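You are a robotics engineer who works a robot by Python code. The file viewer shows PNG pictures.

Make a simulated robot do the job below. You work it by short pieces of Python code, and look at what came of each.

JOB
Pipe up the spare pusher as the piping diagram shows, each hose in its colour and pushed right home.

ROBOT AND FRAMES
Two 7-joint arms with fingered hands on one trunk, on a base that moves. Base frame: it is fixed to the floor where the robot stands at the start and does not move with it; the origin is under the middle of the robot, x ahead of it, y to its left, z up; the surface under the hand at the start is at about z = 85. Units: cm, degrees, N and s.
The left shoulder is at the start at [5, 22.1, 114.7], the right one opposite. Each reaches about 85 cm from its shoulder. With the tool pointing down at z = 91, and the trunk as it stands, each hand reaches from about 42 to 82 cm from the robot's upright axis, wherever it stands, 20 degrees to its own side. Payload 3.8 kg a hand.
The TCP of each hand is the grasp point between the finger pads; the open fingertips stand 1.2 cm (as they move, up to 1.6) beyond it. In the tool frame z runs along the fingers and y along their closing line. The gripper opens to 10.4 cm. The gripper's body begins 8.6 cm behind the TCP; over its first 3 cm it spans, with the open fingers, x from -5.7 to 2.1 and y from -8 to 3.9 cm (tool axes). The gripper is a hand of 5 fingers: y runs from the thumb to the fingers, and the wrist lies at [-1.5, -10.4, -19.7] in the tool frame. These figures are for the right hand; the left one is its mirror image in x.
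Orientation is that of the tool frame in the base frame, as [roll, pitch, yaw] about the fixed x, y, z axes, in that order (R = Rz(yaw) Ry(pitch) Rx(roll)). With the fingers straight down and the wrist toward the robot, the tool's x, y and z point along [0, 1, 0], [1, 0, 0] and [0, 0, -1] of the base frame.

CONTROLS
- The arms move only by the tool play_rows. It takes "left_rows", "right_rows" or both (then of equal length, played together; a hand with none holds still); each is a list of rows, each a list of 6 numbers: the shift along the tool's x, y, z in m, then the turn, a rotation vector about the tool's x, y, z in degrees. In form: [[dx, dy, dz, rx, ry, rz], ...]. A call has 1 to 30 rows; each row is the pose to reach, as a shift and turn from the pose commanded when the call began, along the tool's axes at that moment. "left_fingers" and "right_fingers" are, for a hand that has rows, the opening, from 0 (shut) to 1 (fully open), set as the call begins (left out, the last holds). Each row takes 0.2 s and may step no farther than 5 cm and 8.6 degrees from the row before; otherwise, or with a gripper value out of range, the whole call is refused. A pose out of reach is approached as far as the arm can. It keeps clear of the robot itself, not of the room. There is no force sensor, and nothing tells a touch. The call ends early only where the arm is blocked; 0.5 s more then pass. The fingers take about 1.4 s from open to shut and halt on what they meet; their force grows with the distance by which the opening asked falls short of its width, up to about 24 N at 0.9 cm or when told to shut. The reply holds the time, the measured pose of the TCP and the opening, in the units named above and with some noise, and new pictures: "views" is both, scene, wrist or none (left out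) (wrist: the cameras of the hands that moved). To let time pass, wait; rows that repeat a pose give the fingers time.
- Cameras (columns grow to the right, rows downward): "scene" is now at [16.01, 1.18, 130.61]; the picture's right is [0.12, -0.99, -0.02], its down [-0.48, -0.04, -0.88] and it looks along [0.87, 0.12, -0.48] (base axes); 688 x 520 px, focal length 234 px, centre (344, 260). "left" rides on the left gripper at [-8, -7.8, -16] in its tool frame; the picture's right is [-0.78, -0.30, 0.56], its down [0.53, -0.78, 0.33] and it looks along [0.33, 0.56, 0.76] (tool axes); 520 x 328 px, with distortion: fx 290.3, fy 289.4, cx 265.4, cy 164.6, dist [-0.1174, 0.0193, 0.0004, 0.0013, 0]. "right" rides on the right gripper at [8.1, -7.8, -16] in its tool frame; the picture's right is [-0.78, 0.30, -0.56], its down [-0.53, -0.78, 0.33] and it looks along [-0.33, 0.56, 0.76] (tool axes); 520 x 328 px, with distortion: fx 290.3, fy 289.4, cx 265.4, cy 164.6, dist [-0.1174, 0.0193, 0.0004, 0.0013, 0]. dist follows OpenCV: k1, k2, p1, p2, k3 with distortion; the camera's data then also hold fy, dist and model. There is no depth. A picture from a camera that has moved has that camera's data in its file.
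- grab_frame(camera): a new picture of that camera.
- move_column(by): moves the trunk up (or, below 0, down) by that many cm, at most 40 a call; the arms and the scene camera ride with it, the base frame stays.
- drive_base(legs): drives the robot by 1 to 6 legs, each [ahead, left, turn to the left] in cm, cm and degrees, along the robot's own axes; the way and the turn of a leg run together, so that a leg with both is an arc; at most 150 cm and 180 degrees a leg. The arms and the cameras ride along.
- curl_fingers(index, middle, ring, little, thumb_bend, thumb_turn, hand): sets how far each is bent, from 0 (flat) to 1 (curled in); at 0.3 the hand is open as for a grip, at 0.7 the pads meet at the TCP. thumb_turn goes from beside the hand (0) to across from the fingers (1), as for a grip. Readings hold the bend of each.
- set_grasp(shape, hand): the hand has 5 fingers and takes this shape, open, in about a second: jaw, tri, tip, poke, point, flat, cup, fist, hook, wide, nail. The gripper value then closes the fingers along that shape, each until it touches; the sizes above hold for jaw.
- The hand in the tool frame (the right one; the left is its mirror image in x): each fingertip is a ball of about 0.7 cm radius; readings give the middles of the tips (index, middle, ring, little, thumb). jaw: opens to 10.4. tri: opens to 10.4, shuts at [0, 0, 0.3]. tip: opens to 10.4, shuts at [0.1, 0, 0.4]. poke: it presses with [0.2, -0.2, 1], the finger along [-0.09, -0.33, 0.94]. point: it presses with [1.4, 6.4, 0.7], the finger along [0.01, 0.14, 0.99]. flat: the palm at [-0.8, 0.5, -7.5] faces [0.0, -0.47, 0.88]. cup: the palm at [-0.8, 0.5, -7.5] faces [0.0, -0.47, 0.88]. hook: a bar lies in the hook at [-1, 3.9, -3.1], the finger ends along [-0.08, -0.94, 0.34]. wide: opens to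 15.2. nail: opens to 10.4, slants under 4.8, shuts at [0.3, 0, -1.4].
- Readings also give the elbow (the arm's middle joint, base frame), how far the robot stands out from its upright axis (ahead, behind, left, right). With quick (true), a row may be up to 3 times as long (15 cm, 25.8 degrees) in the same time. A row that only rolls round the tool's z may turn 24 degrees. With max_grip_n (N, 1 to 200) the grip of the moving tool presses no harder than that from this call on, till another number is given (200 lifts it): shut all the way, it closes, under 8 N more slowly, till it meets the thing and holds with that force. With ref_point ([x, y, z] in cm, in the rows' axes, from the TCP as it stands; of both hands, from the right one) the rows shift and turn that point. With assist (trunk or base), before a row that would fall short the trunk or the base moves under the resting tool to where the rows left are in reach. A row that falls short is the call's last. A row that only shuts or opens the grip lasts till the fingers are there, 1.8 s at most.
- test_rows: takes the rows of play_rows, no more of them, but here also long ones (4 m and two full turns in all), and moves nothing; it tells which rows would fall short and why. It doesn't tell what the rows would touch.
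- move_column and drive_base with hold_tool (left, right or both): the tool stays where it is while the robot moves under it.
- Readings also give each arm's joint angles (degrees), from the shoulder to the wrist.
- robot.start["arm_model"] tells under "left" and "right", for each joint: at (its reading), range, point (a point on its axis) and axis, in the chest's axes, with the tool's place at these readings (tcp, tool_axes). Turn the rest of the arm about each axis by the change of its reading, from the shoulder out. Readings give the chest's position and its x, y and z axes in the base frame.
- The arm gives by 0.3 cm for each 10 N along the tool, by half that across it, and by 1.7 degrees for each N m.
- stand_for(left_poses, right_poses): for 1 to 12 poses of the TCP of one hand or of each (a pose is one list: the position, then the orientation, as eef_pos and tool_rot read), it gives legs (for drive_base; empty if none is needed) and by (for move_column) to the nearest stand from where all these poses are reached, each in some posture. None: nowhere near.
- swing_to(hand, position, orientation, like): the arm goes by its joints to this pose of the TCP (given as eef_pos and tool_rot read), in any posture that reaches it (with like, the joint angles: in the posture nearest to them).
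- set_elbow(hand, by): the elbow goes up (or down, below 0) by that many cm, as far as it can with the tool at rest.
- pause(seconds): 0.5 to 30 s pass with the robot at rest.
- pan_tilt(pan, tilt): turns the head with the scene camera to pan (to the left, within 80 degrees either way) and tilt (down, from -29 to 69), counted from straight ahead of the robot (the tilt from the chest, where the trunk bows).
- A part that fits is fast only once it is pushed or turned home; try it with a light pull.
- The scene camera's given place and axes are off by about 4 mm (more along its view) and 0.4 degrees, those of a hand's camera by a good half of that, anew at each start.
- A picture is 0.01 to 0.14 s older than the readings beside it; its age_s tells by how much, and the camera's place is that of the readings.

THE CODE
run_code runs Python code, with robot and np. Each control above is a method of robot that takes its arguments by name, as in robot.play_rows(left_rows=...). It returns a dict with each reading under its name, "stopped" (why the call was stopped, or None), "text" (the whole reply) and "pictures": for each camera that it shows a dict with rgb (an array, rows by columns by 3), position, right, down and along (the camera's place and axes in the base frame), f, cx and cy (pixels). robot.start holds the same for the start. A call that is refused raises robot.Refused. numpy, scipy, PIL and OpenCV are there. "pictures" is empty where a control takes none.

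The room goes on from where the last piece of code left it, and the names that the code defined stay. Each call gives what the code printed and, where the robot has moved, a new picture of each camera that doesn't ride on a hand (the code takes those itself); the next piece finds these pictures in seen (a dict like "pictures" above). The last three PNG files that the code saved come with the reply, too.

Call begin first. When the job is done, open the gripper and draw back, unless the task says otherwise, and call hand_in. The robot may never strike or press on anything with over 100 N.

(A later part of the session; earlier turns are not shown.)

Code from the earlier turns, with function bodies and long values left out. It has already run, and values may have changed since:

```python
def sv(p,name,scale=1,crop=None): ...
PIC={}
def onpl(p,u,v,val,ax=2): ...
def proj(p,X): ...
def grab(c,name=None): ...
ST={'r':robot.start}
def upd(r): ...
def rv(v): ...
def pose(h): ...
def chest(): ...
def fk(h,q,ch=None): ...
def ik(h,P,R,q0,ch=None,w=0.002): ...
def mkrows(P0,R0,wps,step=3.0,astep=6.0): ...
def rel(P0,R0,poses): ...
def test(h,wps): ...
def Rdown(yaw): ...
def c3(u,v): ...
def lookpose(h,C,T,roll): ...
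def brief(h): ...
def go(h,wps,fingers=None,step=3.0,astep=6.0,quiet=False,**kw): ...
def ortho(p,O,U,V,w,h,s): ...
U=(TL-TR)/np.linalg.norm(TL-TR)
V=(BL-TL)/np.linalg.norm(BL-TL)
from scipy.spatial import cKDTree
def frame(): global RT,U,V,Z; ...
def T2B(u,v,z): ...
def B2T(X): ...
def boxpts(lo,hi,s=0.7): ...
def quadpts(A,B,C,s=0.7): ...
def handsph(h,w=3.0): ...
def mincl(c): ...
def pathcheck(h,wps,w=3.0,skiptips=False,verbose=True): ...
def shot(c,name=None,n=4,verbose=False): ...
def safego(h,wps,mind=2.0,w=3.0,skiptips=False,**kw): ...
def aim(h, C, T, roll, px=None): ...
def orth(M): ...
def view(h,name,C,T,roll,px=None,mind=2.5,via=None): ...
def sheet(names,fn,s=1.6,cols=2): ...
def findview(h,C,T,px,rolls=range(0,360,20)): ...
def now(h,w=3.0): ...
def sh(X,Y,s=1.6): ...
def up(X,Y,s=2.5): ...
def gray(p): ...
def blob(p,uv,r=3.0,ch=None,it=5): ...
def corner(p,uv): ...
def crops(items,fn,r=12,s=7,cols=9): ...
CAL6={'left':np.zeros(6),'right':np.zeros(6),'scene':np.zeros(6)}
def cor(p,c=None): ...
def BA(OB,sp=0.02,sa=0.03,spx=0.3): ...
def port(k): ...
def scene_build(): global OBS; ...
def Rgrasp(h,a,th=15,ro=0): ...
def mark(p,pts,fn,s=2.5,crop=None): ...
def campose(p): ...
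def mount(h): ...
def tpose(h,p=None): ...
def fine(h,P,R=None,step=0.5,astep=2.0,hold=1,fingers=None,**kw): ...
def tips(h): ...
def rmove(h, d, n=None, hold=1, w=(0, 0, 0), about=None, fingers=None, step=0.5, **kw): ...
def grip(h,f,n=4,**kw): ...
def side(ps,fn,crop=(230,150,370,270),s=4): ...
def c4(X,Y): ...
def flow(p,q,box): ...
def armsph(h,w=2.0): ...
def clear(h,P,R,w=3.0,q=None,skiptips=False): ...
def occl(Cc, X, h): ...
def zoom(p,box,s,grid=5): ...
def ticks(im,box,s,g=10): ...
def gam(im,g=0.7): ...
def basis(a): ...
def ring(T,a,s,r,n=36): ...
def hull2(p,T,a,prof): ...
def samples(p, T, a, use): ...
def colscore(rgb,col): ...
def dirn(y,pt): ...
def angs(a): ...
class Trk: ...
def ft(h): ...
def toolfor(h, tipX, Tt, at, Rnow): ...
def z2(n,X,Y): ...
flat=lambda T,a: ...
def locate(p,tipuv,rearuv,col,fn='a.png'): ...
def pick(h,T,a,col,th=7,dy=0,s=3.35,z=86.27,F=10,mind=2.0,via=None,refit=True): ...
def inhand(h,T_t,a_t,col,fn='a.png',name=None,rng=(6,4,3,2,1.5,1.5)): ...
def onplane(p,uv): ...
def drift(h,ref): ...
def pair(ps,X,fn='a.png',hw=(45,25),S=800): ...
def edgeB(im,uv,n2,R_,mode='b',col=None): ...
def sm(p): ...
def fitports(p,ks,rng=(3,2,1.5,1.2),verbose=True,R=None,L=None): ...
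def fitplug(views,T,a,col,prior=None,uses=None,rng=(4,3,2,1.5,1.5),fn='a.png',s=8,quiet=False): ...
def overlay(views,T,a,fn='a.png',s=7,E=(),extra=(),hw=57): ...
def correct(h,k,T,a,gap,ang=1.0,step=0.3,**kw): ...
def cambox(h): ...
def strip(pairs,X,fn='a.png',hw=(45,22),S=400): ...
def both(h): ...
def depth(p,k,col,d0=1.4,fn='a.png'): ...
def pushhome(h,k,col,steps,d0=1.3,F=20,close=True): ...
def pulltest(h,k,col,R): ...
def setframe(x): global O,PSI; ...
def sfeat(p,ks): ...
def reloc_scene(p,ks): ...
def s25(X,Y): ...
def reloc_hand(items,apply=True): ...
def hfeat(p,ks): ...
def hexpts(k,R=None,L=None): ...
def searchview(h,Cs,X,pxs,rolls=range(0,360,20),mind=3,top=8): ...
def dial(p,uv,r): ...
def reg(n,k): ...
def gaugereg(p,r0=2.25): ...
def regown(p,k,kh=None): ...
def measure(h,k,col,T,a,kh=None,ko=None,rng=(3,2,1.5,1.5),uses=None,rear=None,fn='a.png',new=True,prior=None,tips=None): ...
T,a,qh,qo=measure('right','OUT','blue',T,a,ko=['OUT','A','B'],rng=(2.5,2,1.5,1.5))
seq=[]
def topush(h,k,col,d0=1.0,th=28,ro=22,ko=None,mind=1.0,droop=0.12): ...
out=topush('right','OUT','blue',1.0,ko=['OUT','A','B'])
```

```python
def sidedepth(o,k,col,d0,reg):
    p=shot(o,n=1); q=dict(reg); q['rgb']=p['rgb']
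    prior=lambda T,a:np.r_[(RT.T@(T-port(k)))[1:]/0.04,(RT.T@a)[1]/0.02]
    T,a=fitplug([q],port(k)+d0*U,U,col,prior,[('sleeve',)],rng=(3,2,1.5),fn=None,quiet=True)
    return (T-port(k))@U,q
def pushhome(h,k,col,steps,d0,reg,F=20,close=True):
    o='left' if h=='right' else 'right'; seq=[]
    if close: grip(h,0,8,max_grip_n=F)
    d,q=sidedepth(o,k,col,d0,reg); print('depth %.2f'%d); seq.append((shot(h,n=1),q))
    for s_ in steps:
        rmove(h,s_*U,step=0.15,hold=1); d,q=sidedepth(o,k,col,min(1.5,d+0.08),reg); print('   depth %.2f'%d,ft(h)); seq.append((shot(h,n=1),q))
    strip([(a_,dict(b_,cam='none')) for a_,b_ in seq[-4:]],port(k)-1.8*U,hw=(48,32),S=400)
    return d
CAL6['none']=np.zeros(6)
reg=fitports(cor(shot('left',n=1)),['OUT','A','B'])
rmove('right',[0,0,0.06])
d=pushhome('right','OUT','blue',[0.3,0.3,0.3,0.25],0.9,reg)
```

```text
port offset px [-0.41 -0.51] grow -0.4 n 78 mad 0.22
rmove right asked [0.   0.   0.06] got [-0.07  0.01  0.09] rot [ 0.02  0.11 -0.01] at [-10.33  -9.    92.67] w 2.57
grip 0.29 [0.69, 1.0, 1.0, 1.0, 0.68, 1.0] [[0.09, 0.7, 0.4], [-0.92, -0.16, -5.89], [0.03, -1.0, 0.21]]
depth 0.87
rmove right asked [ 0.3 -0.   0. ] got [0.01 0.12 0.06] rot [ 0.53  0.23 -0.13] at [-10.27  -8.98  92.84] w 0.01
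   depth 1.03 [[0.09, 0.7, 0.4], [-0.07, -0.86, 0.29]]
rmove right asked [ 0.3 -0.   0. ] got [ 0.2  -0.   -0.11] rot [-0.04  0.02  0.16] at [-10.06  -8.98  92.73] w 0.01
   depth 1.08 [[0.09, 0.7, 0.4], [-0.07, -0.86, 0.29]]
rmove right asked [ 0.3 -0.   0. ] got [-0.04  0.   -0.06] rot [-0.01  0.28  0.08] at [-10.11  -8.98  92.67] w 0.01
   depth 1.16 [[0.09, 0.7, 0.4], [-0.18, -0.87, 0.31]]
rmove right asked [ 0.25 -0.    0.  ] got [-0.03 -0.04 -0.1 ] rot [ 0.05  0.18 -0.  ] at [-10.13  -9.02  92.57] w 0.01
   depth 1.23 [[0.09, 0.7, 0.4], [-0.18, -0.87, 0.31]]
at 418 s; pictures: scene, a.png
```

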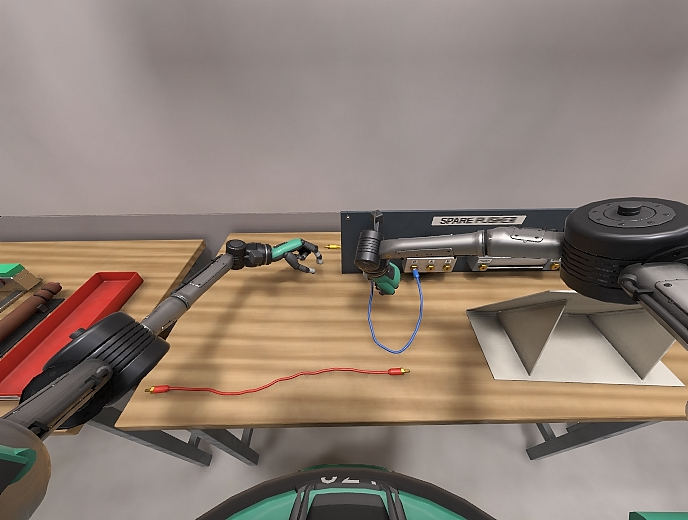

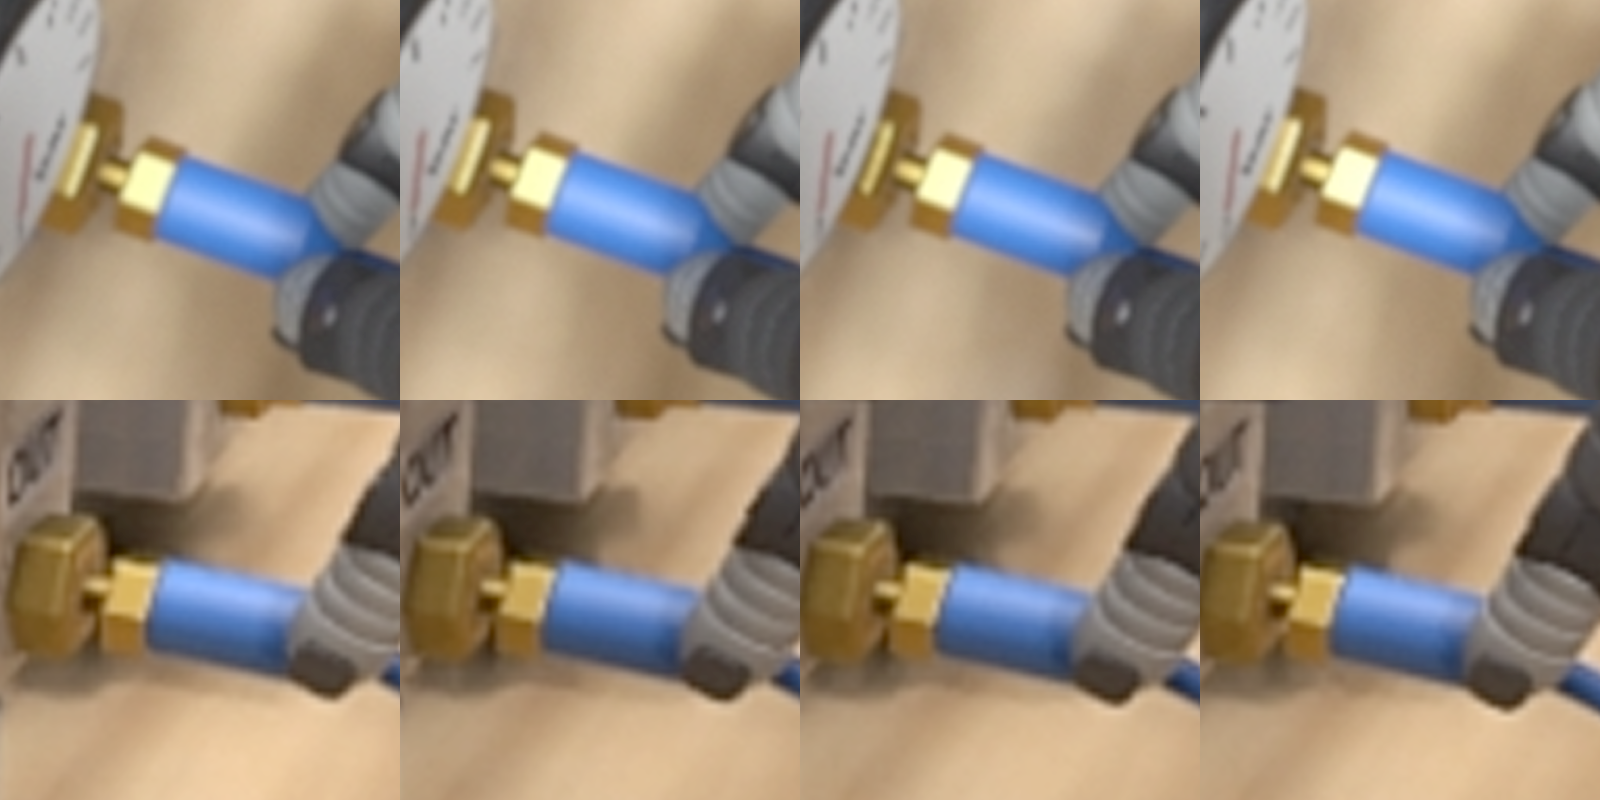

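```python
def body(): r=ST['r']; print('   base',r['robot x, y, heading'],'chest',r['chest position'],np.array(r['chest axes'])[0].tolist())
body(); sa=grab('scene'); la=shot('left',n=1); ra=shot('right',n=1)
for d_ in(-0.5,-0.6):
    rmove('right',d_*U,step=0.25,hold=2); body()
    sb=grab('scene'); print('scene flow',flow(sa,sb,(380,360,420,385)),flow(sa,sb,(335,200,365,230)),flow(sa,sb,(480,330,560,390)))
lb=shot('left',n=1); rb=shot('right',n=1); print('left flow',flow(la,lb,(350,40,400,110)),ft('right'))
strip([(ra,la),(rb,lb)],port('OUT')-1.8*U,hw=(48,32),S=700)
```

```text
base [18.9, -4.59, 5.1] chest [16.59, -4.94, 127.46] [0.9958, 0.0862, -0.0316]
rmove right asked [-0.5  0.   0. ] got [0.08 0.03 0.06] rot [ 0.01 -0.24  0.09] at [-10.06  -9.    92.63] w 0.01
   base [18.93, -4.58, 5.2] chest [16.78, -4.82, 127.33] [0.9957, 0.0864, -0.0329]
scene flow [0.17 0.51] [-0.   -0.03] [0.49 0.44]
rmove right asked [-0.6 -0.   0. ] got [-0.09  0.01  0.16] rot [ 0.02 -0.35 -0.22] at [-10.15  -8.99  92.79] w 0.01
   base [18.92, -4.59, 5.2] chest [16.81, -4.92, 127.39] [0.9957, 0.0863, -0.0344]
scene flow [0.25 0.81] [ 0.04 -0.09] [0.9  0.95]
left flow [ 2.97 -1.79] [[0.26, 0.7, 0.56], [0.08, -0.95, 0.27]]
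at 421 s; pictures: scene, a.png
```

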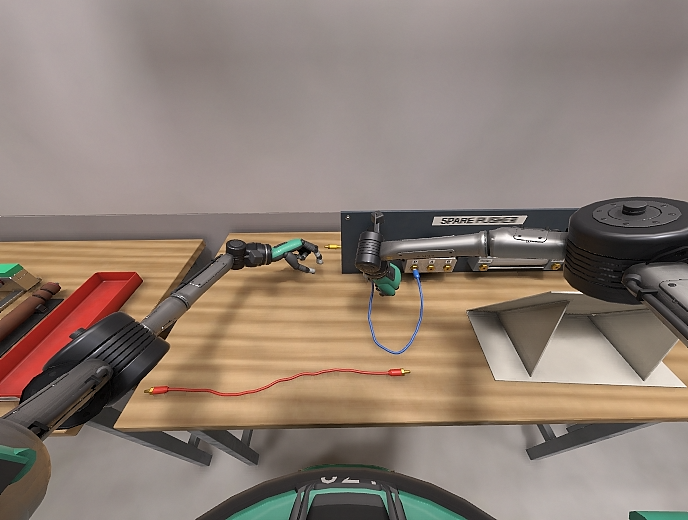

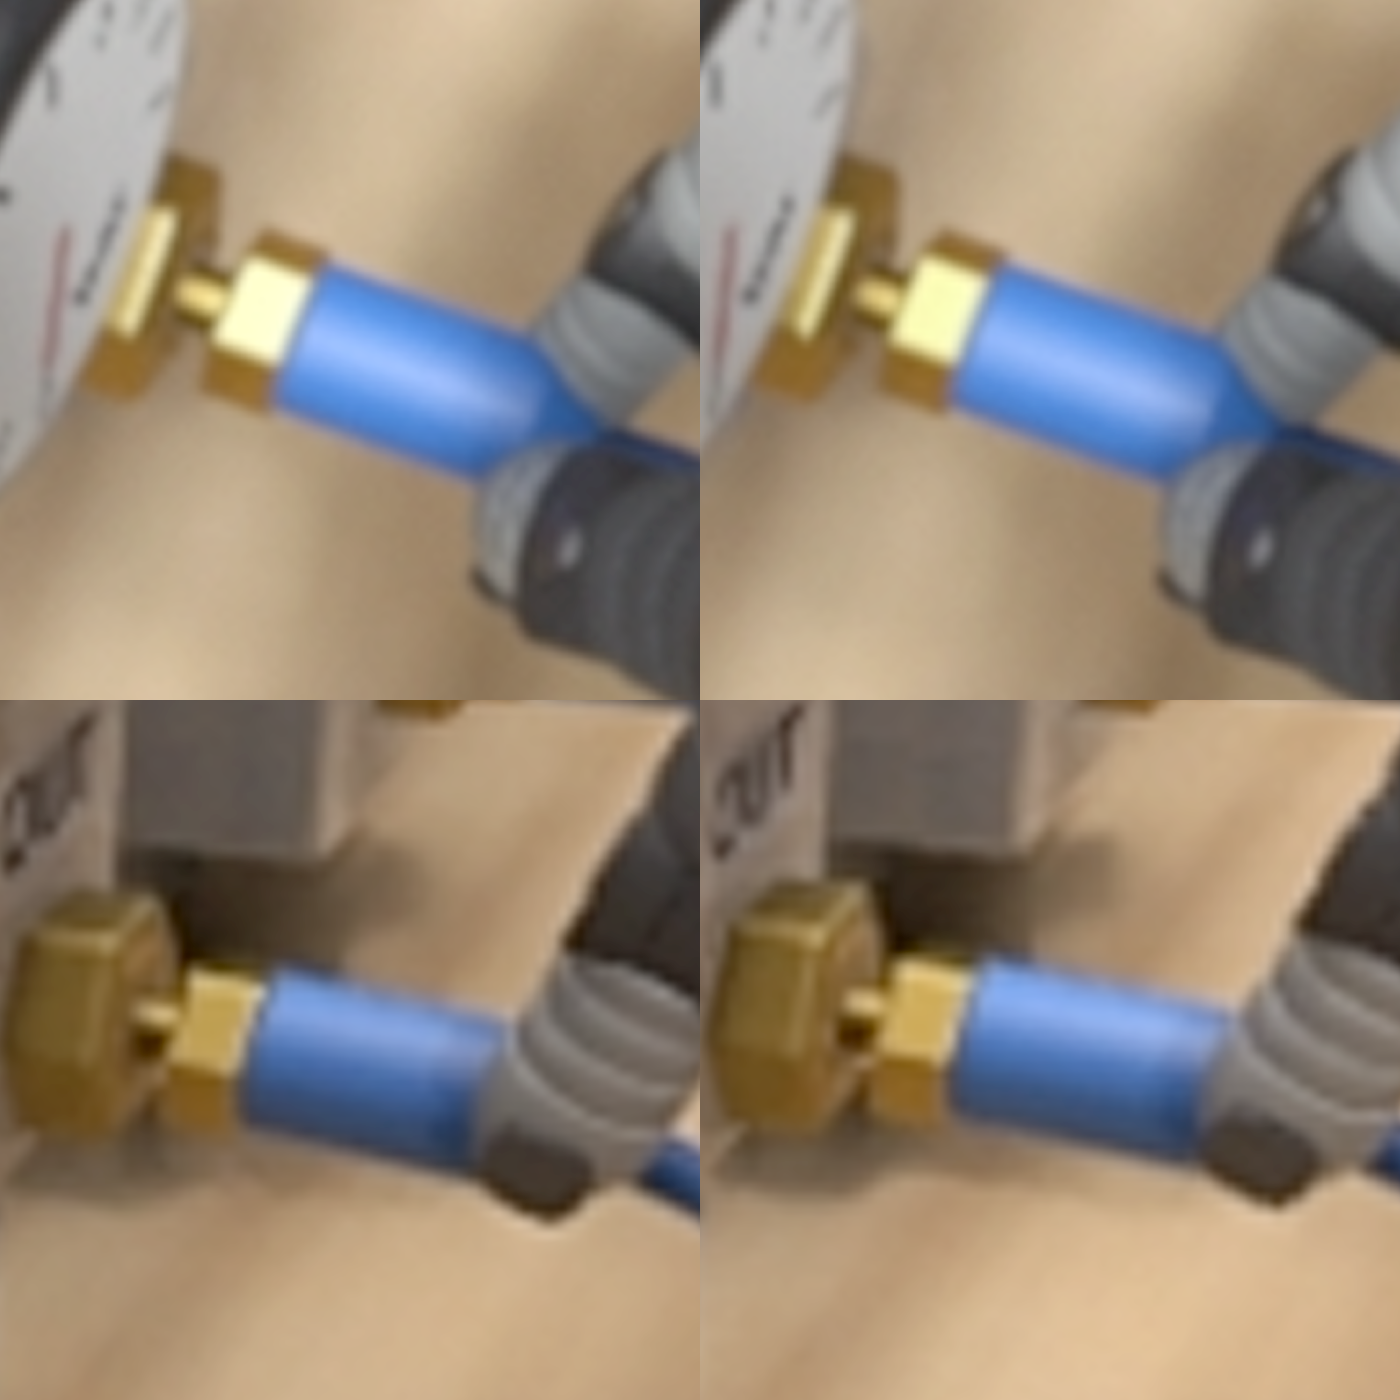

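```python
def sidedepth(o,k,col,d0,ko):
    p=shot(o,n=1); q=fitports(cor(p),ko,rng=(5,3,2,1.5,1.2),verbose=False)
    prior=lambda T,a:np.r_[(RT.T@(T-port(k)))[1:]/0.04,(RT.T@a)[1]/0.02]
    T,a=fitplug([q],port(k)+d0*U,U,col,prior,[('sleeve',)],rng=(4,3,2,1.5),fn=None,quiet=True)
    return (T-port(k))@U,angs(a)[1],p
def pushseq(h,k,col,steps,d0,ko,stop=None):
    o='left' if h=='right' else 'right'; seq=[]; d=d0
    for s_ in steps:
        rmove(h,RT@np.array(s_,float),step=0.15,hold=1); d,pt,p=sidedepth(o,k,col,min(1.5,d+0.1),ko); print('   depth %.2f pitch %.1f'%(d,pt),'chest',ST['r']['chest axes'][0][2],ft(h)); seq.append((shot(h,n=1),p))
        if stop and d>stop: break
    strip(seq[-4:],port(k)-1.8*U,hw=(48,32) if h=='right' else (48,22),S=400)
    return d
d=pushseq('right','OUT','blue',[(0,0,0.15),(0.5,0,0),(0.4,0,0),(0,0,0.2),(0,0,-0.35),(0,0.2,0.15),(0,-0.4,0),(0,0.2,0)],0.9,['OUT','A','B'],stop=1.25)
```

```text
rmove right asked [0.   0.   0.15] got [-0.12 -0.09 -0.04] rot [-0.14  0.01 -0.07] at [-10.27  -9.07  92.75] w 0.01
   depth 0.98 pitch 2.0 chest -0.0343 [[0.07, 0.68, 0.37], [-0.01, -0.93, 0.31]]
rmove right asked [ 0.5 -0.   0. ] got [0.16 0.04 0.04] rot [0.06 0.36 0.17] at [-10.11  -9.03  92.79] w 0.01
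   depth 1.00 pitch 2.4 chest -0.0335 [[0.07, 0.68, 0.37], [-0.12, -0.97, 0.31]]
rmove right asked [0.4 0.  0. ] got [ 0.06 -0.09 -0.04] rot [-0.09  0.11 -0.  ] at [-10.06  -9.12  92.75] w 0.01
   depth 1.05 pitch 2.6 chest -0.0324 [[0.07, 0.68, 0.37], [-0.05, -0.83, 0.24]]
rmove right asked [0.  0.  0.2] got [0.04 0.03 0.14] rot [ 0.   -0.04  0.1 ] at [-10.02  -9.09  92.89] w 0.01
   depth 1.06 pitch 0.7 chest -0.0327 [[0.07, 0.68, 0.37], [-0.05, -0.83, 0.24]]
rmove right asked [ 0.    0.   -0.35] got [ 0.04  0.18 -0.21] rot [ 0.14 -0.05 -0.17] at [-9.97 -8.91 92.68] w 0.01
   depth 1.18 pitch 2.5 chest -0.0327 [[0.07, 0.68, 0.37], [-0.05, -0.83, 0.24]]
rmove right asked [-0.    0.2   0.15] got [ 0.01 -0.08  0.07] rot [-0.13  0.01 -0.02] at [-9.94 -8.98 92.75] w 0.01
   depth 1.16 pitch 2.5 chest -0.0329 [[0.07, 0.68, 0.37], [-0.05, -0.83, 0.24]]
rmove right asked [ 0.  -0.4  0. ] got [-0.02 -0.11  0.09] rot [ 0.12 -0.02  0.13] at [-9.95 -9.08 92.84] w 0.01
   depth 1.18 pitch 1.3 chest -0.033 [[0.07, 0.68, 0.37], [-0.02, -1.03, 0.31]]
rmove right asked [-0.   0.2  0. ] got [ 0.09 -0.01  0.01] rot [-0.11 -0.03 -0.14] at [-9.87 -9.09 92.85] w 0.01
   depth 1.19 pitch 1.9 chest -0.0333 [[0.07, 0.68, 0.37], [-0.02, -1.03, 0.31]]
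at 429 s; pictures: scene, a.png
```

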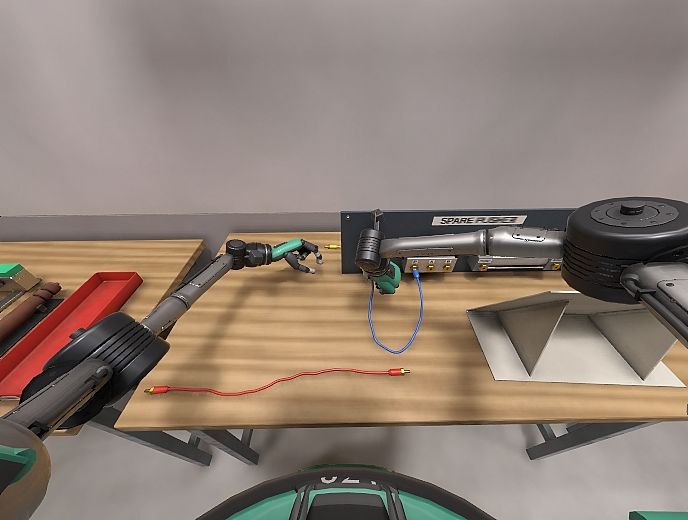

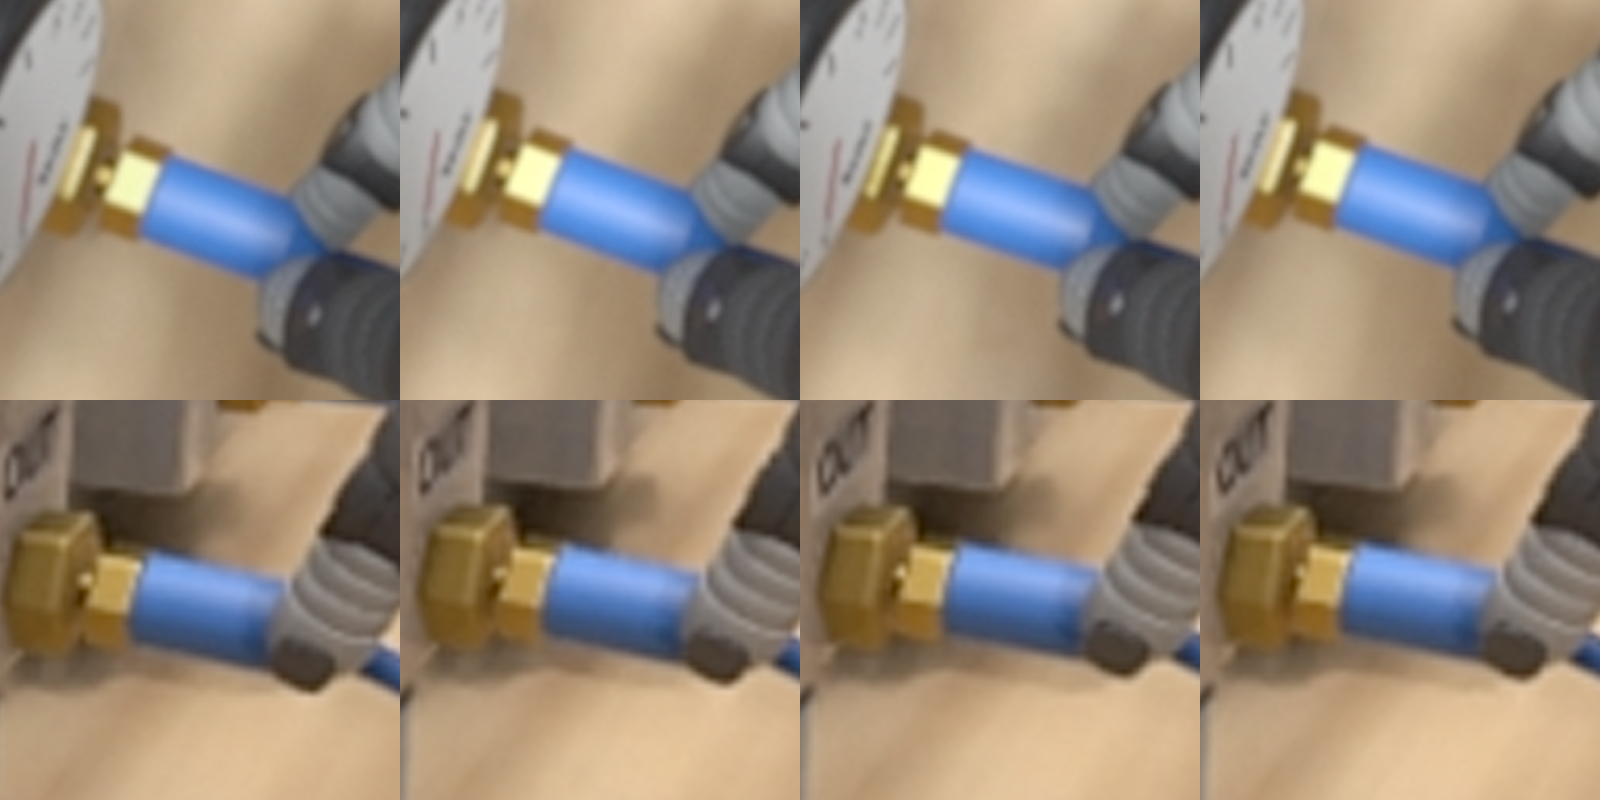

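```python
d=pushseq('right','OUT','blue',[(0.3,0,0.08),(0,0,0.15),(0.15,0,-0.3),(0.1,0,0.2),(0.1,0.15,0),(0,-0.3,0),(0.1,0.15,0)],1.19,['OUT','A','B'])
```

```text
rmove right asked [ 0.3  -0.    0.08] got [ 0.17  0.06 -0.03] rot [0.   0.06 0.07] at [-9.7  -9.03 92.83] w 0.01
   depth 1.38 pitch 1.6 chest -0.0327 [[0.07, 0.68, 0.37], [-0.14, -0.92, 0.22]]
rmove right asked [0.   0.   0.15] got [ 0.17 -0.04  0.17] rot [-0.01  0.14  0.05] at [-9.53 -9.07 92.99] w 0.01
   depth 1.39 pitch -0.4 chest -0.0327 [[0.07, 0.68, 0.37], [-0.14, -0.92, 0.22]]
rmove right asked [ 0.15 -0.   -0.3 ] got [-0.14  0.12 -0.09] rot [ 0.17 -0.16 -0.01] at [-9.67 -8.95 92.9 ] w 0.01
   depth 1.45 pitch 0.7 chest -0.0318 [[0.07, 0.68, 0.37], [-0.14, -0.92, 0.22]]
rmove right asked [0.1 0.  0.2] got [ 0.13 -0.04  0.01] rot [-0.21  0.25 -0.01] at [-9.54 -9.   92.91] w 0.01
   depth 1.45 pitch 0.9 chest -0.032 [[0.07, 0.68, 0.37], [-0.14, -0.92, 0.22]]
rmove right asked [0.1  0.15 0.  ] got [-0.01  0.06  0.04] rot [-0.02 -0.03 -0.1 ] at [-9.55 -8.94 92.95] w 0.01
   depth 1.44 pitch 0.7 chest -0.0316 [[0.07, 0.67, 0.44], [-0.1, -0.72, 0.27]]
rmove right asked [ 0.  -0.3  0. ] got [ 0.01 -0.09 -0.04] rot [ 0.   -0.02  0.19] at [-9.54 -9.03 92.91] w 0.01
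   depth 1.44 pitch 0.5 chest -0.0317 [[0.07, 0.54, 0.36], [-0.1, -0.72, 0.27]]
rmove right asked [0.1  0.15 0.  ] got [0.   0.01 0.01] rot [-0.05  0.   -0.09] at [-9.54 -9.01 92.92] w 0.01
   depth 1.44 pitch 0.2 chest -0.0317 [[0.07, 0.54, 0.36], [-0.1, -0.72, 0.27]]
at 434 s; pictures: scene, a.png
```

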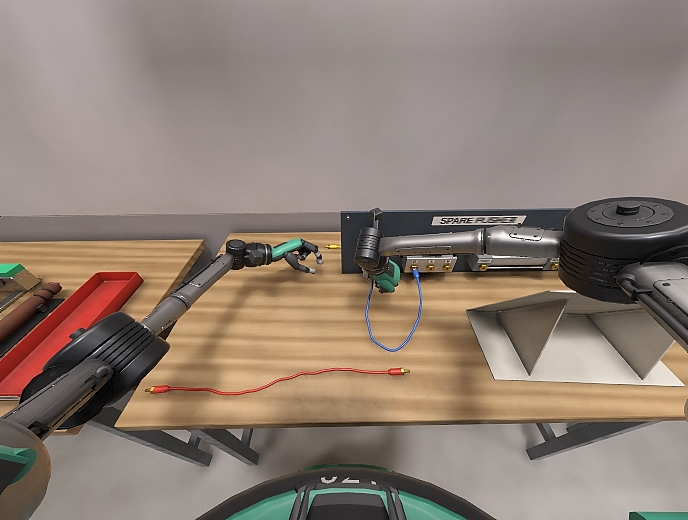

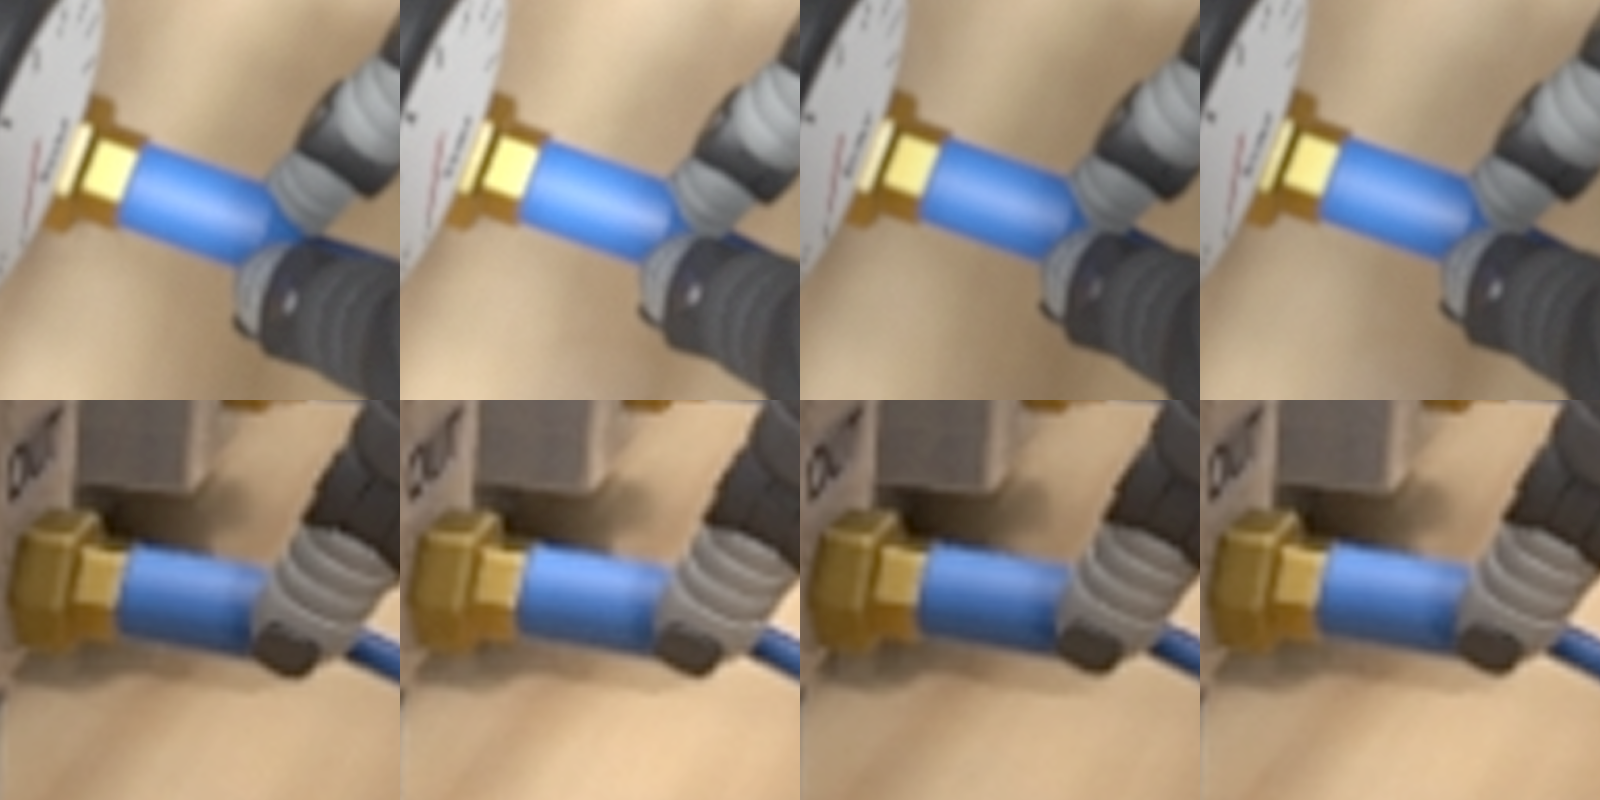

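```python
def finish(h,k,col,ko,back,R):
    o='left' if h=='right' else 'right'
    rmove(h,-back*U,step=0.25,hold=1); grip(h,0.25,5); print('released: depth %.2f'%sidedepth(o,k,col,1.44,ko)[0])
    Xc=port(k)+(1.44-3.6)*U; Pp=Xc-R@np.array([0,-0.05,0.4]); tk=Trk(h); tk.to(Pp,R)
    grip(h,0,7,max_grip_n=8); d1=sidedepth(o,k,col,1.44,ko)
    rmove(h,-0.3*U,step=0.15,hold=2); d2=sidedepth(o,k,col,1.44,ko); a2=shot(h,n=1)
    rmove(h,0.3*U,step=0.2,hold=1); grip(h,0.25,5)
    P0,R0=tpose(h); rmove(h,-3.5*R0[:,2],step=0.7); d3=sidedepth(o,k,col,1.44,ko); a3=shot(h,n=1)
    print('pull test depths %.2f %.2f %.2f'%(d1[0],d2[0],d3[0])); strip([(a2,d2[2]),(a3,d3[2])],port(k)-1.2*U,hw=(36,24),S=600)
finish('right','OUT','blue',['OUT','A','B'],1.05,out[0])
```

```text
rmove right asked [-1.05  0.    0.  ] got [-0.22  0.03 -0.08] rot [ 0.18 -0.44  0.01] at [-9.76 -8.98 92.84] w 0.01
grip 2.77 [0.59, 0.93, 0.95, 0.96, 0.6, 1.0] [[0.01, 2.07, 0.39], [-0.84, -0.24, -4.72], [0.02, -2.13, 0.35]]
released: depth 1.42
to [-8.23 -9.18 92.81] meas-target [-0.03  0.01  0.01] [-0.03 -0.01  0.05] [-0.17  0.22  0.05] w 2.77
grip 1.05 [0.65, 1.0, 1.0, 1.0, 0.66, 1.0] [[0.05, 1.22, 0.31], [-0.85, -0.24, -5.95], [-0.02, -1.28, 0.33]]
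rmove right asked [-0.3  0.   0. ] got [-0.09  0.06 -0.06] rot [-0.11 -0.07 -0.1 ] at [-8.38 -9.06 92.77] w 1.04
rmove right asked [ 0.3 -0.   0. ] got [ 0.07 -0.03  0.11] rot [0.05 0.11 0.1 ] at [-8.31 -9.08 92.88] w 1.2
grip 2.55 [0.6, 0.93, 0.95, 0.96, 0.61, 1.0] [[0.02, 2.03, 0.46], [-0.88, -0.39, -4.76], [-0.19, -2.08, 0.29]]
rmove right asked [-1.63 -1.15  2.88] got [-1.77 -1.18  2.84] rot [ 0.11  0.04 -0.05] at [-10.09 -10.29  95.76] w 2.55
pull test depths 1.43 1.43 1.44
at 447 s; pictures: scene, a.png
```

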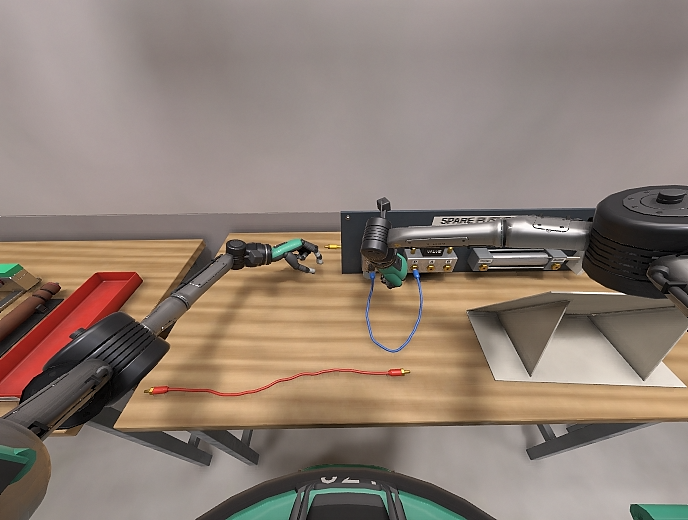

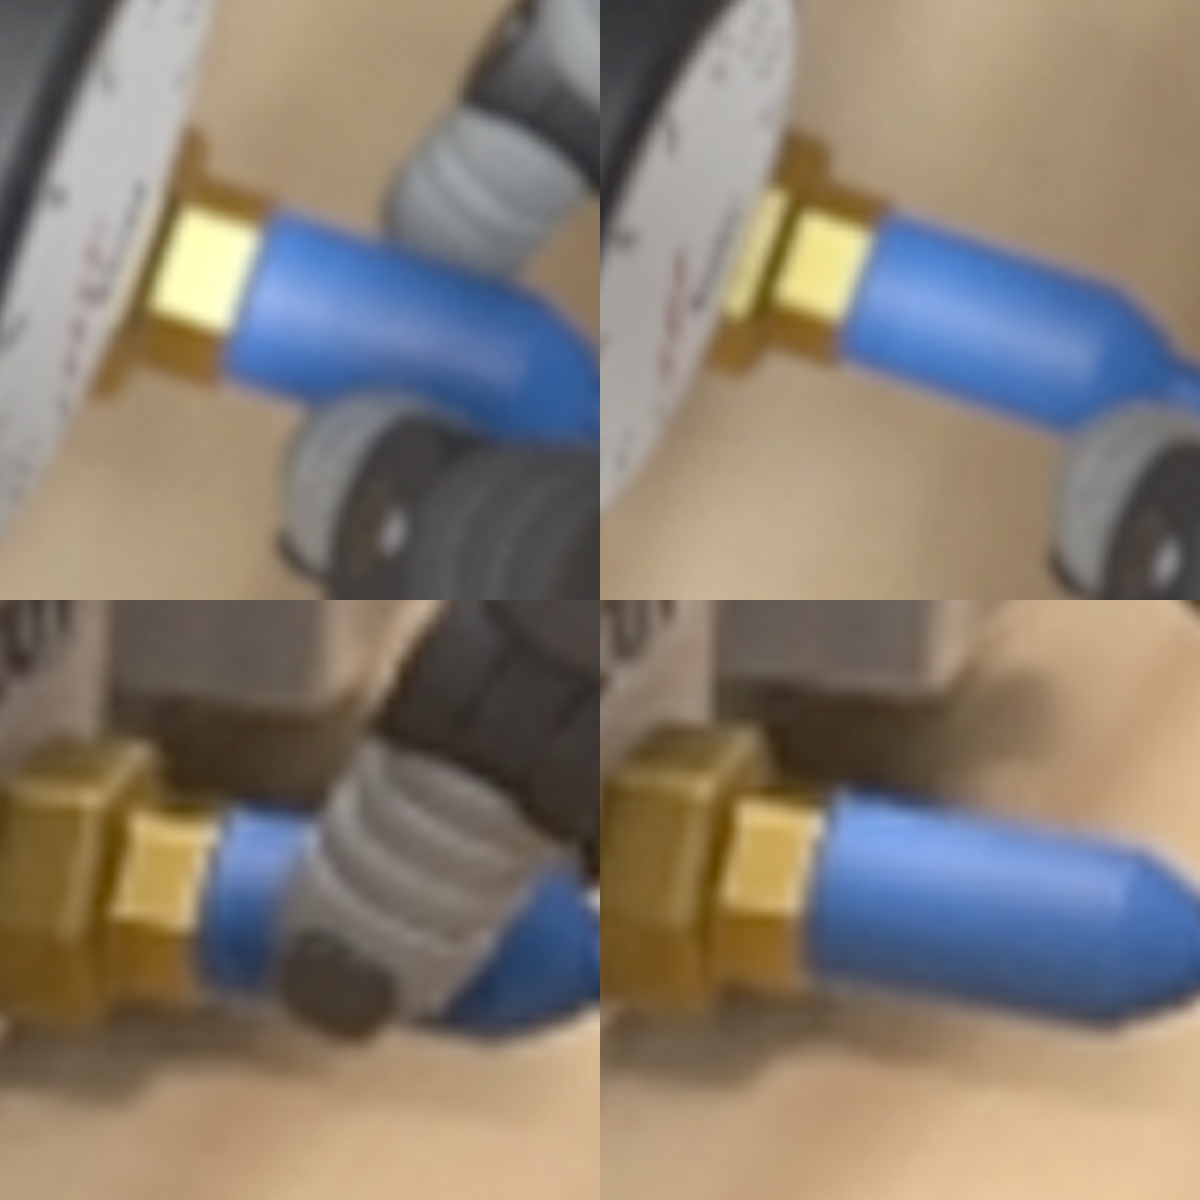

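```python
P0,R0=pose('left'); r=safego('left',[(P0+[-4,6,10],R0),(T2B(-18,26,114),Rdown(10))],mind=3,w=2)
P0,R0=pose('right'); r=safego('right',[(P0+[-4,0,10],R0),(T2B(-20,-14,118),Rgrasp('right',U,7,10))],mind=3)
upd(robot.set_grasp(shape='tri',hand='right')); grip('right',0.28,3); now('right')
r=upd(robot.drive_base(legs=[[0,-12,0]])); print(r['robot x, y, heading'],B2T(np.r_[r['robot x, y, heading'][:2],0]))
pa=view('left','M1',(-30,-8,114),(-6,-27,96),100,(380,130))
pb=view('left','M2',(-32,-12,108),(-6,-30,97),110,(390,110))
sheet(['M1','M2'],'a.png')
reloc_hand([(p,['A','B','PUSH','lTL','lBL']) for p in(pa,pb) if p is not None])
```

```text
path: worst clearance ('table', 7.7, 'h2', 0) ik err 0.03 q end [ 66.75  72.04 -50.85 122.42  62.63 -83.25  50.43]
left pos [62.92, 26.76, 113.97] rot [-179.7, 0.3, 100.3] w 2.02 q [70.0, 73.4, -54.7, 122.5, 63.8, -81.9, 51.1] elb [27.35, 45.7, 125.15] t 450.3
path: worst clearance ('reg', 3.2, 'h0', 0) ik err 0.01 q end [114.51  32.16 -97.19 100.66 -87.67 113.58 -24.66]
right pos [65.42, -13.6, 118.05] rot [-169.7, -7.2, 4.8] w 2.55 q [124.4, 30.6, -108.3, 101.0, -80.7, 105.9, -25.2] elb [46.48, -36.98, 140.71] t 452.7
grip 2.96 [0.59, 0.59, 0.95, 0.96, 0.59, 1.0] [[0.91, 2.11, 0.38], [-0.89, 2.12, 0.4], [-0.03, -2.17, 0.32]]
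  now [-19.97 -14.05 118.04] {'panel': (19.9, 'h0'), 'reg': (19.2, 'h0'), 'valve': (22.8, 'h0'), 'cyl': (34.9, 'h0'), 'stand': (20.5, 'h6'), 'table': (31.2, 'h1'), 'wall': (33.5, 'h22'), 'arm': (16.8, '21-22')}
[20.21, -16.84, 5.0] [-65.24 -12.43   0.  ]
path: worst clearance ('reg', 6.7, 'h1', 9) ik err 0.01 q end [ 42.98  50.3  -63.36 118.9   13.21 -39.41  77.75]
left pos [68.8, -9.1, 100.52] rot [154.6, 24.1, 76.1] w 2.02 q [43.0, 50.1, -63.6, 119.2, 12.7, -40.0, 78.2] elb [32.96, 27.58, 112.35] t 460.6
path: worst clearance ('reg', 5.7, 'h1', 2) ik err 0.01 q end [ 37.2   41.79 -64.7  114.45 -14.63 -39.18  77.  ]
left pos [70.62, -11.92, 99.11] rot [142.3, 8.7, 70.3] w 2.02 q [38.2, 42.0, -65.4, 114.5, -14.2, -39.4, 77.3] elb [33.27, 24.59, 109.01] t 462.3
frame [83.73  2.56  6.19] -> [83.76  2.67  6.27] res [0.1 0.  0.1 0.1 0.2 0.2 0.2 0.  0.3 0.1 0.  0.1 0.1 0.  0.1 0.2 0.2 0.3 0.1 0. ] [['A', 'B', 'PUSH', 'lTL', 'lBL'], ['A', 'B', 'PUSH', 'lTL', 'lBL']]
at 462 s; pictures: scene, a.png, b.png
```

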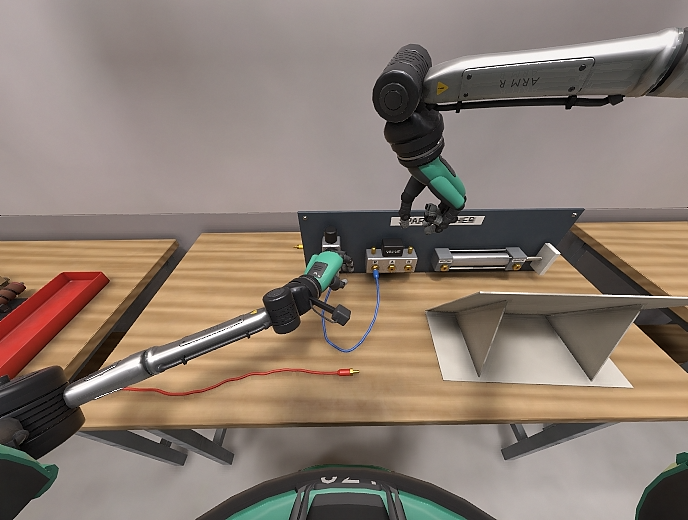

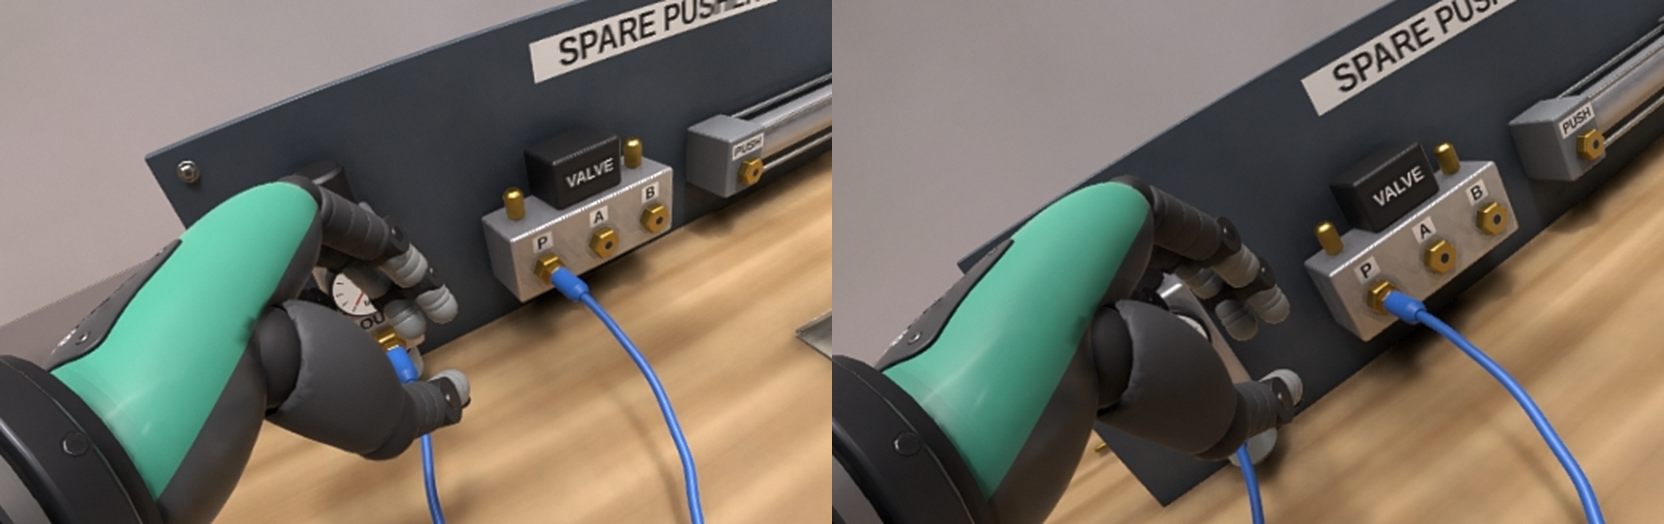

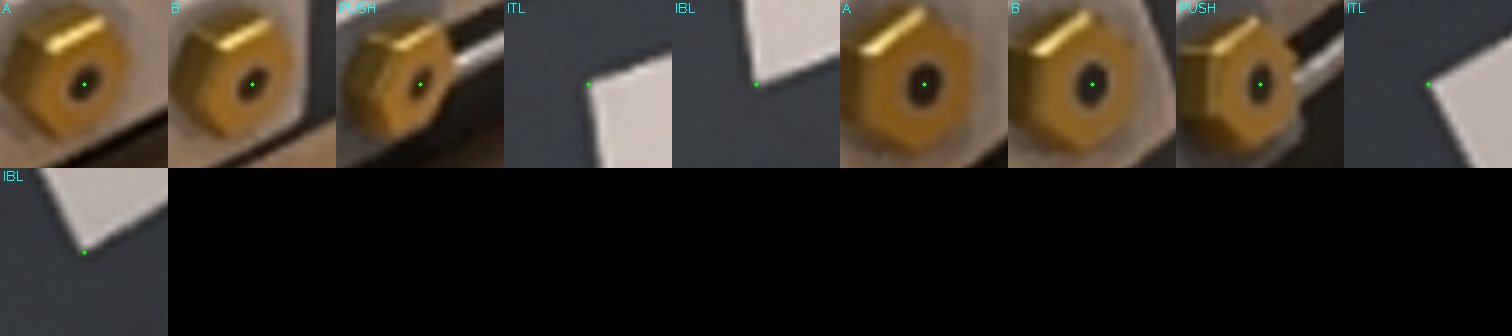

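```python
def addhose(name,pts):
    pts=np.array(pts,float); P=np.concatenate([np.linspace(a_,b_,int(np.linalg.norm(b_-a_)/0.4)+2) for a_,b_ in zip(pts[:-1],pts[1:])])
    OBS[name]=cKDTree(np.concatenate([P+d for d in([0,0,.5],[0,0,-.5],[0,.5,0],[0,-.5,0])]))
addhose('blue',[(-6,-9,92.5),(-10,-9,92.4),(-18,-9,89.5),(-25,-11,86),(-28,-15,85.6),(-25,-19,86),(-18,-22,89.5),(-10,-22,92.4),(-6,-22,92.5)])
P0,R0=pose('left'); r=safego('left',[(P0+[-3,4,9],R0),(T2B(-18,24,115),Rdown(10))],mind=3,w=2)
q=cor(dict(grab('scene'),cam='scene'))
T=onpl(q,359.5,371,85.92); R_=onpl(q,338,372.5,85.92); a=(T-R_)/np.linalg.norm(T-R_); print(B2T(T),angs(a))
Rg=Rgrasp('right',a,7,0); Pg=T-3.35*a
wps=[(T2B(-26,-16,108),Rgrasp('right',dirn(-50,0),7,5)),(Pg+[0,0,9],Rg)]
r=safego('right',wps,mind=3,fingers=0.28); now('right')
upd(robot.pause(seconds=0.5))
p=shot('right','g',1); sv(p,'a.png',2); print(proj(cor(p),T),proj(cor(p),T-5.1*a))
```

```text
path: worst clearance ('reg', 6.8, 'h1', 0) ik err 0.01 q end [ 65.32  84.86 -49.65 114.95  72.78 -72.81  35.37]
left pos [63.25, 24.73, 114.84] rot [-179.9, 0.2, 99.9] w 2.02 q [62.4, 84.8, -46.6, 114.9, 72.9, -72.9, 35.3] elb [22.74, 34.72, 126.78] t 466.0
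[-33.26 -15.79  85.92] (np.float64(-87.25597852672355), np.float64(1.6144722661816472e-13))
path: worst clearance ('table', 8.5, 'h1', 12) ik err 0.01 q end [  96.7     6.07 -117.83   83.12  -48.98   85.14   63.15]
right pos [51.72, -13.19, 94.77] rot [-179.9, -7.1, -81.1] w 2.92 q [96.0, 5.8, -117.6, 82.9, -49.5, 85.0, 63.5] elb [53.2, -36.11, 128.55] t 469.8
  now [-33.58 -12.26  94.77] {'panel': (18.1, 'h21'), 'reg': (15.1, 'h21'), 'valve': (21.2, 'h22'), 'cyl': (31.3, 'h22'), 'stand': (10.2, 'fa0'), 'blue': (8.7, 'h2'), 'table': (8.3, 'h1'), 'wall': (40.6, 'h21'), 'arm': (20.1, '21-22')}
[184.09 227.6 ] [233.55 251.62]
at 470 s; pictures: scene, a.png
```

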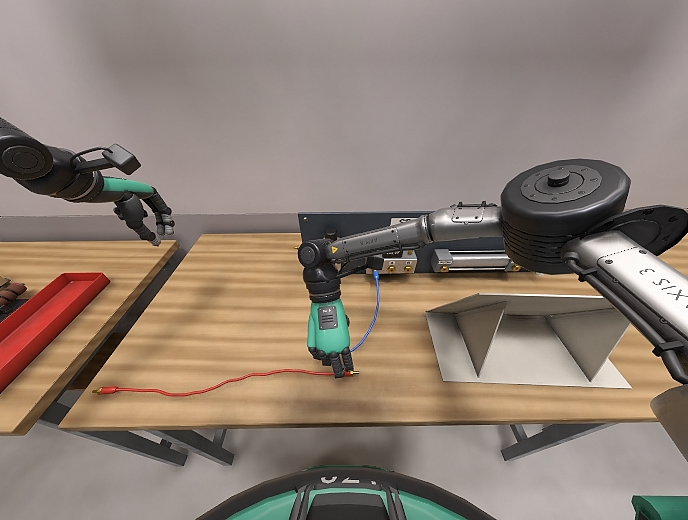

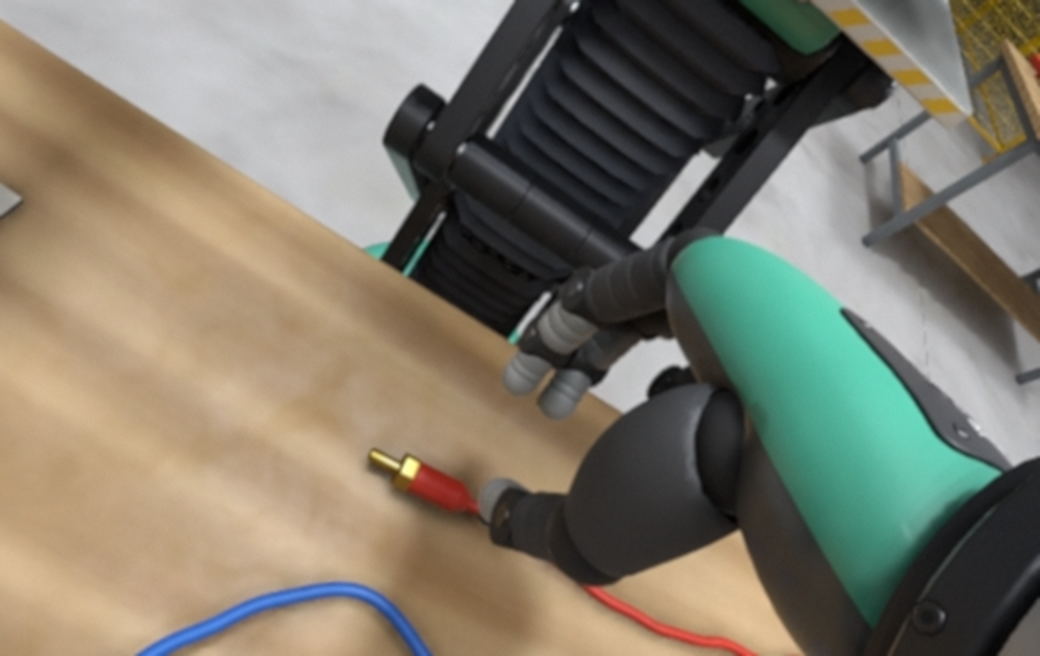

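```python
T,a=locate(PIC['g'],(184.5,226.5),(236,252),'red',fn=None)
Rg=Rgrasp('right',a,7,0); print(pathcheck('right',(T-3.35*a+[0,0,0.3],Rg),3,True))
out=pick('right',T,a,'red',7,0,z=86.25,mind=2)
if out:
    Tt,at,tk=out; Tt,at=inhand('right',Tt,at,'red'); now('right')
```

```text
plug tip [-33.42 -15.88  85.92] yaw,pitch [-88.33   0.03] n [50] sd [0.04 0.02 0.06 0.59 0.57]
path: worst clearance ('table', 1.6, 'h7', 2) ik err 0.0 q end [  86.25    2.09 -122.55   73.59  -53.63   79.95   59.05]
(('table', 1.6, 'h7', 2), np.float64(0.00450586948987842), array([  86.25,    2.09, -122.55,   73.59,  -53.63,   79.95,   59.05]))
path: worst clearance ('table', 4.1, 'h7', 2) ik err 0.0 q end [  89.32    3.57 -121.24   77.06  -52.51   81.09   60.68]
right pos [51.7, -13.56, 88.67] rot [-179.9, -7.1, -82.0] w 2.92 q [88.4, 4.9, -118.8, 78.0, -54.8, 82.6, 62.1] elb [52.91, -35.79, 123.81] t 471.4
  now [-33.64 -12.63  88.67] {'panel': (17.6, 'h21'), 'reg': (12.9, 'h21'), 'valve': (18.5, 'h21'), 'cyl': (28.5, 'h22'), 'stand': (5.9, 'fa0'), 'blue': (4.0, 'h2'), 'table': (2.2, 'h1'), 'wall': (40.6, 'h21'), 'arm': (24.7, '21-22')}
to [-33.51 -12.53  87.85] meas-target [-0.02 -0.06  0.07] [ 0.14 -0.12  0.04] [-0.04  0.01  0.12] w 2.92
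plug tip [-33.3  -15.94  85.92] yaw,pitch [-88.65  -0.04] n [44] sd [0.04 0.02 0.06 0.55 0.57]
to [-33.38 -12.57  87.05] meas-target [-0.08 -0.01  0.09] [ 0.11 -0.02  0.08] [-0.1  -0.04  0.39] w 2.92
to [-33.38 -12.57  86.55] meas-target [-0.04 -0.06  0.09] [ 0.06 -0.12 -0.1 ] [-0.22  0.44 -0.04] w 2.92
to [-33.38 -12.57  86.25] meas-target [-0.08  0.08  0.06] [0.11 0.09 0.04] [ 0.09  0.23 -0.02] w 2.9
grip 1.08 [0.66, 0.66, 1.0, 1.0, 0.66, 1.0] [[0.92, 1.34, 0.47], [-0.92, 1.21, 0.33], [0.01, -1.21, 0.32]]
to [-33.38 -12.55  86.76] meas-target [-0.13 -0.   -0.09] [ 0.07  0.   -0.17] [ 0.17  0.17 -0.09] w 0.95
to [-33.38 -12.56  87.75] meas-target [ 0.04 -0.03 -0.03] [ 0.09  0.03 -0.11] [ 0.12  0.13 -0.11] w 0.95
plug tip [-33.31 -15.95  87.35] yaw,pitch [-90.73  -0.77] n [45] sd [0.08 0.04 0.18 2.2  4.29]
in hand tip [3.29 0.05 0.76] axis [0.99 0.03 0.13] lean 7.6 skew 2.0 s 3.31 tips [[0.91, 1.14, 0.43], [-0.92, 1.21, 0.33], [0.01, -1.21, 0.32]]
  now [-33.29 -12.53  87.64] {'panel': (17.2, 'h21'), 'reg': (12.3, 'h21'), 'valve': (17.7, 'h21'), 'cyl': (27.9, 'h22'), 'stand': (5.2, 'fa0'), 'blue': (3.3, 'h2'), 'table': (1.2, 'h1'), 'wall': (40.1, 'h21'), 'arm': (25.4, '21-22')}
at 479 s; pictures: scene, b.png, c.png, a.png
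```

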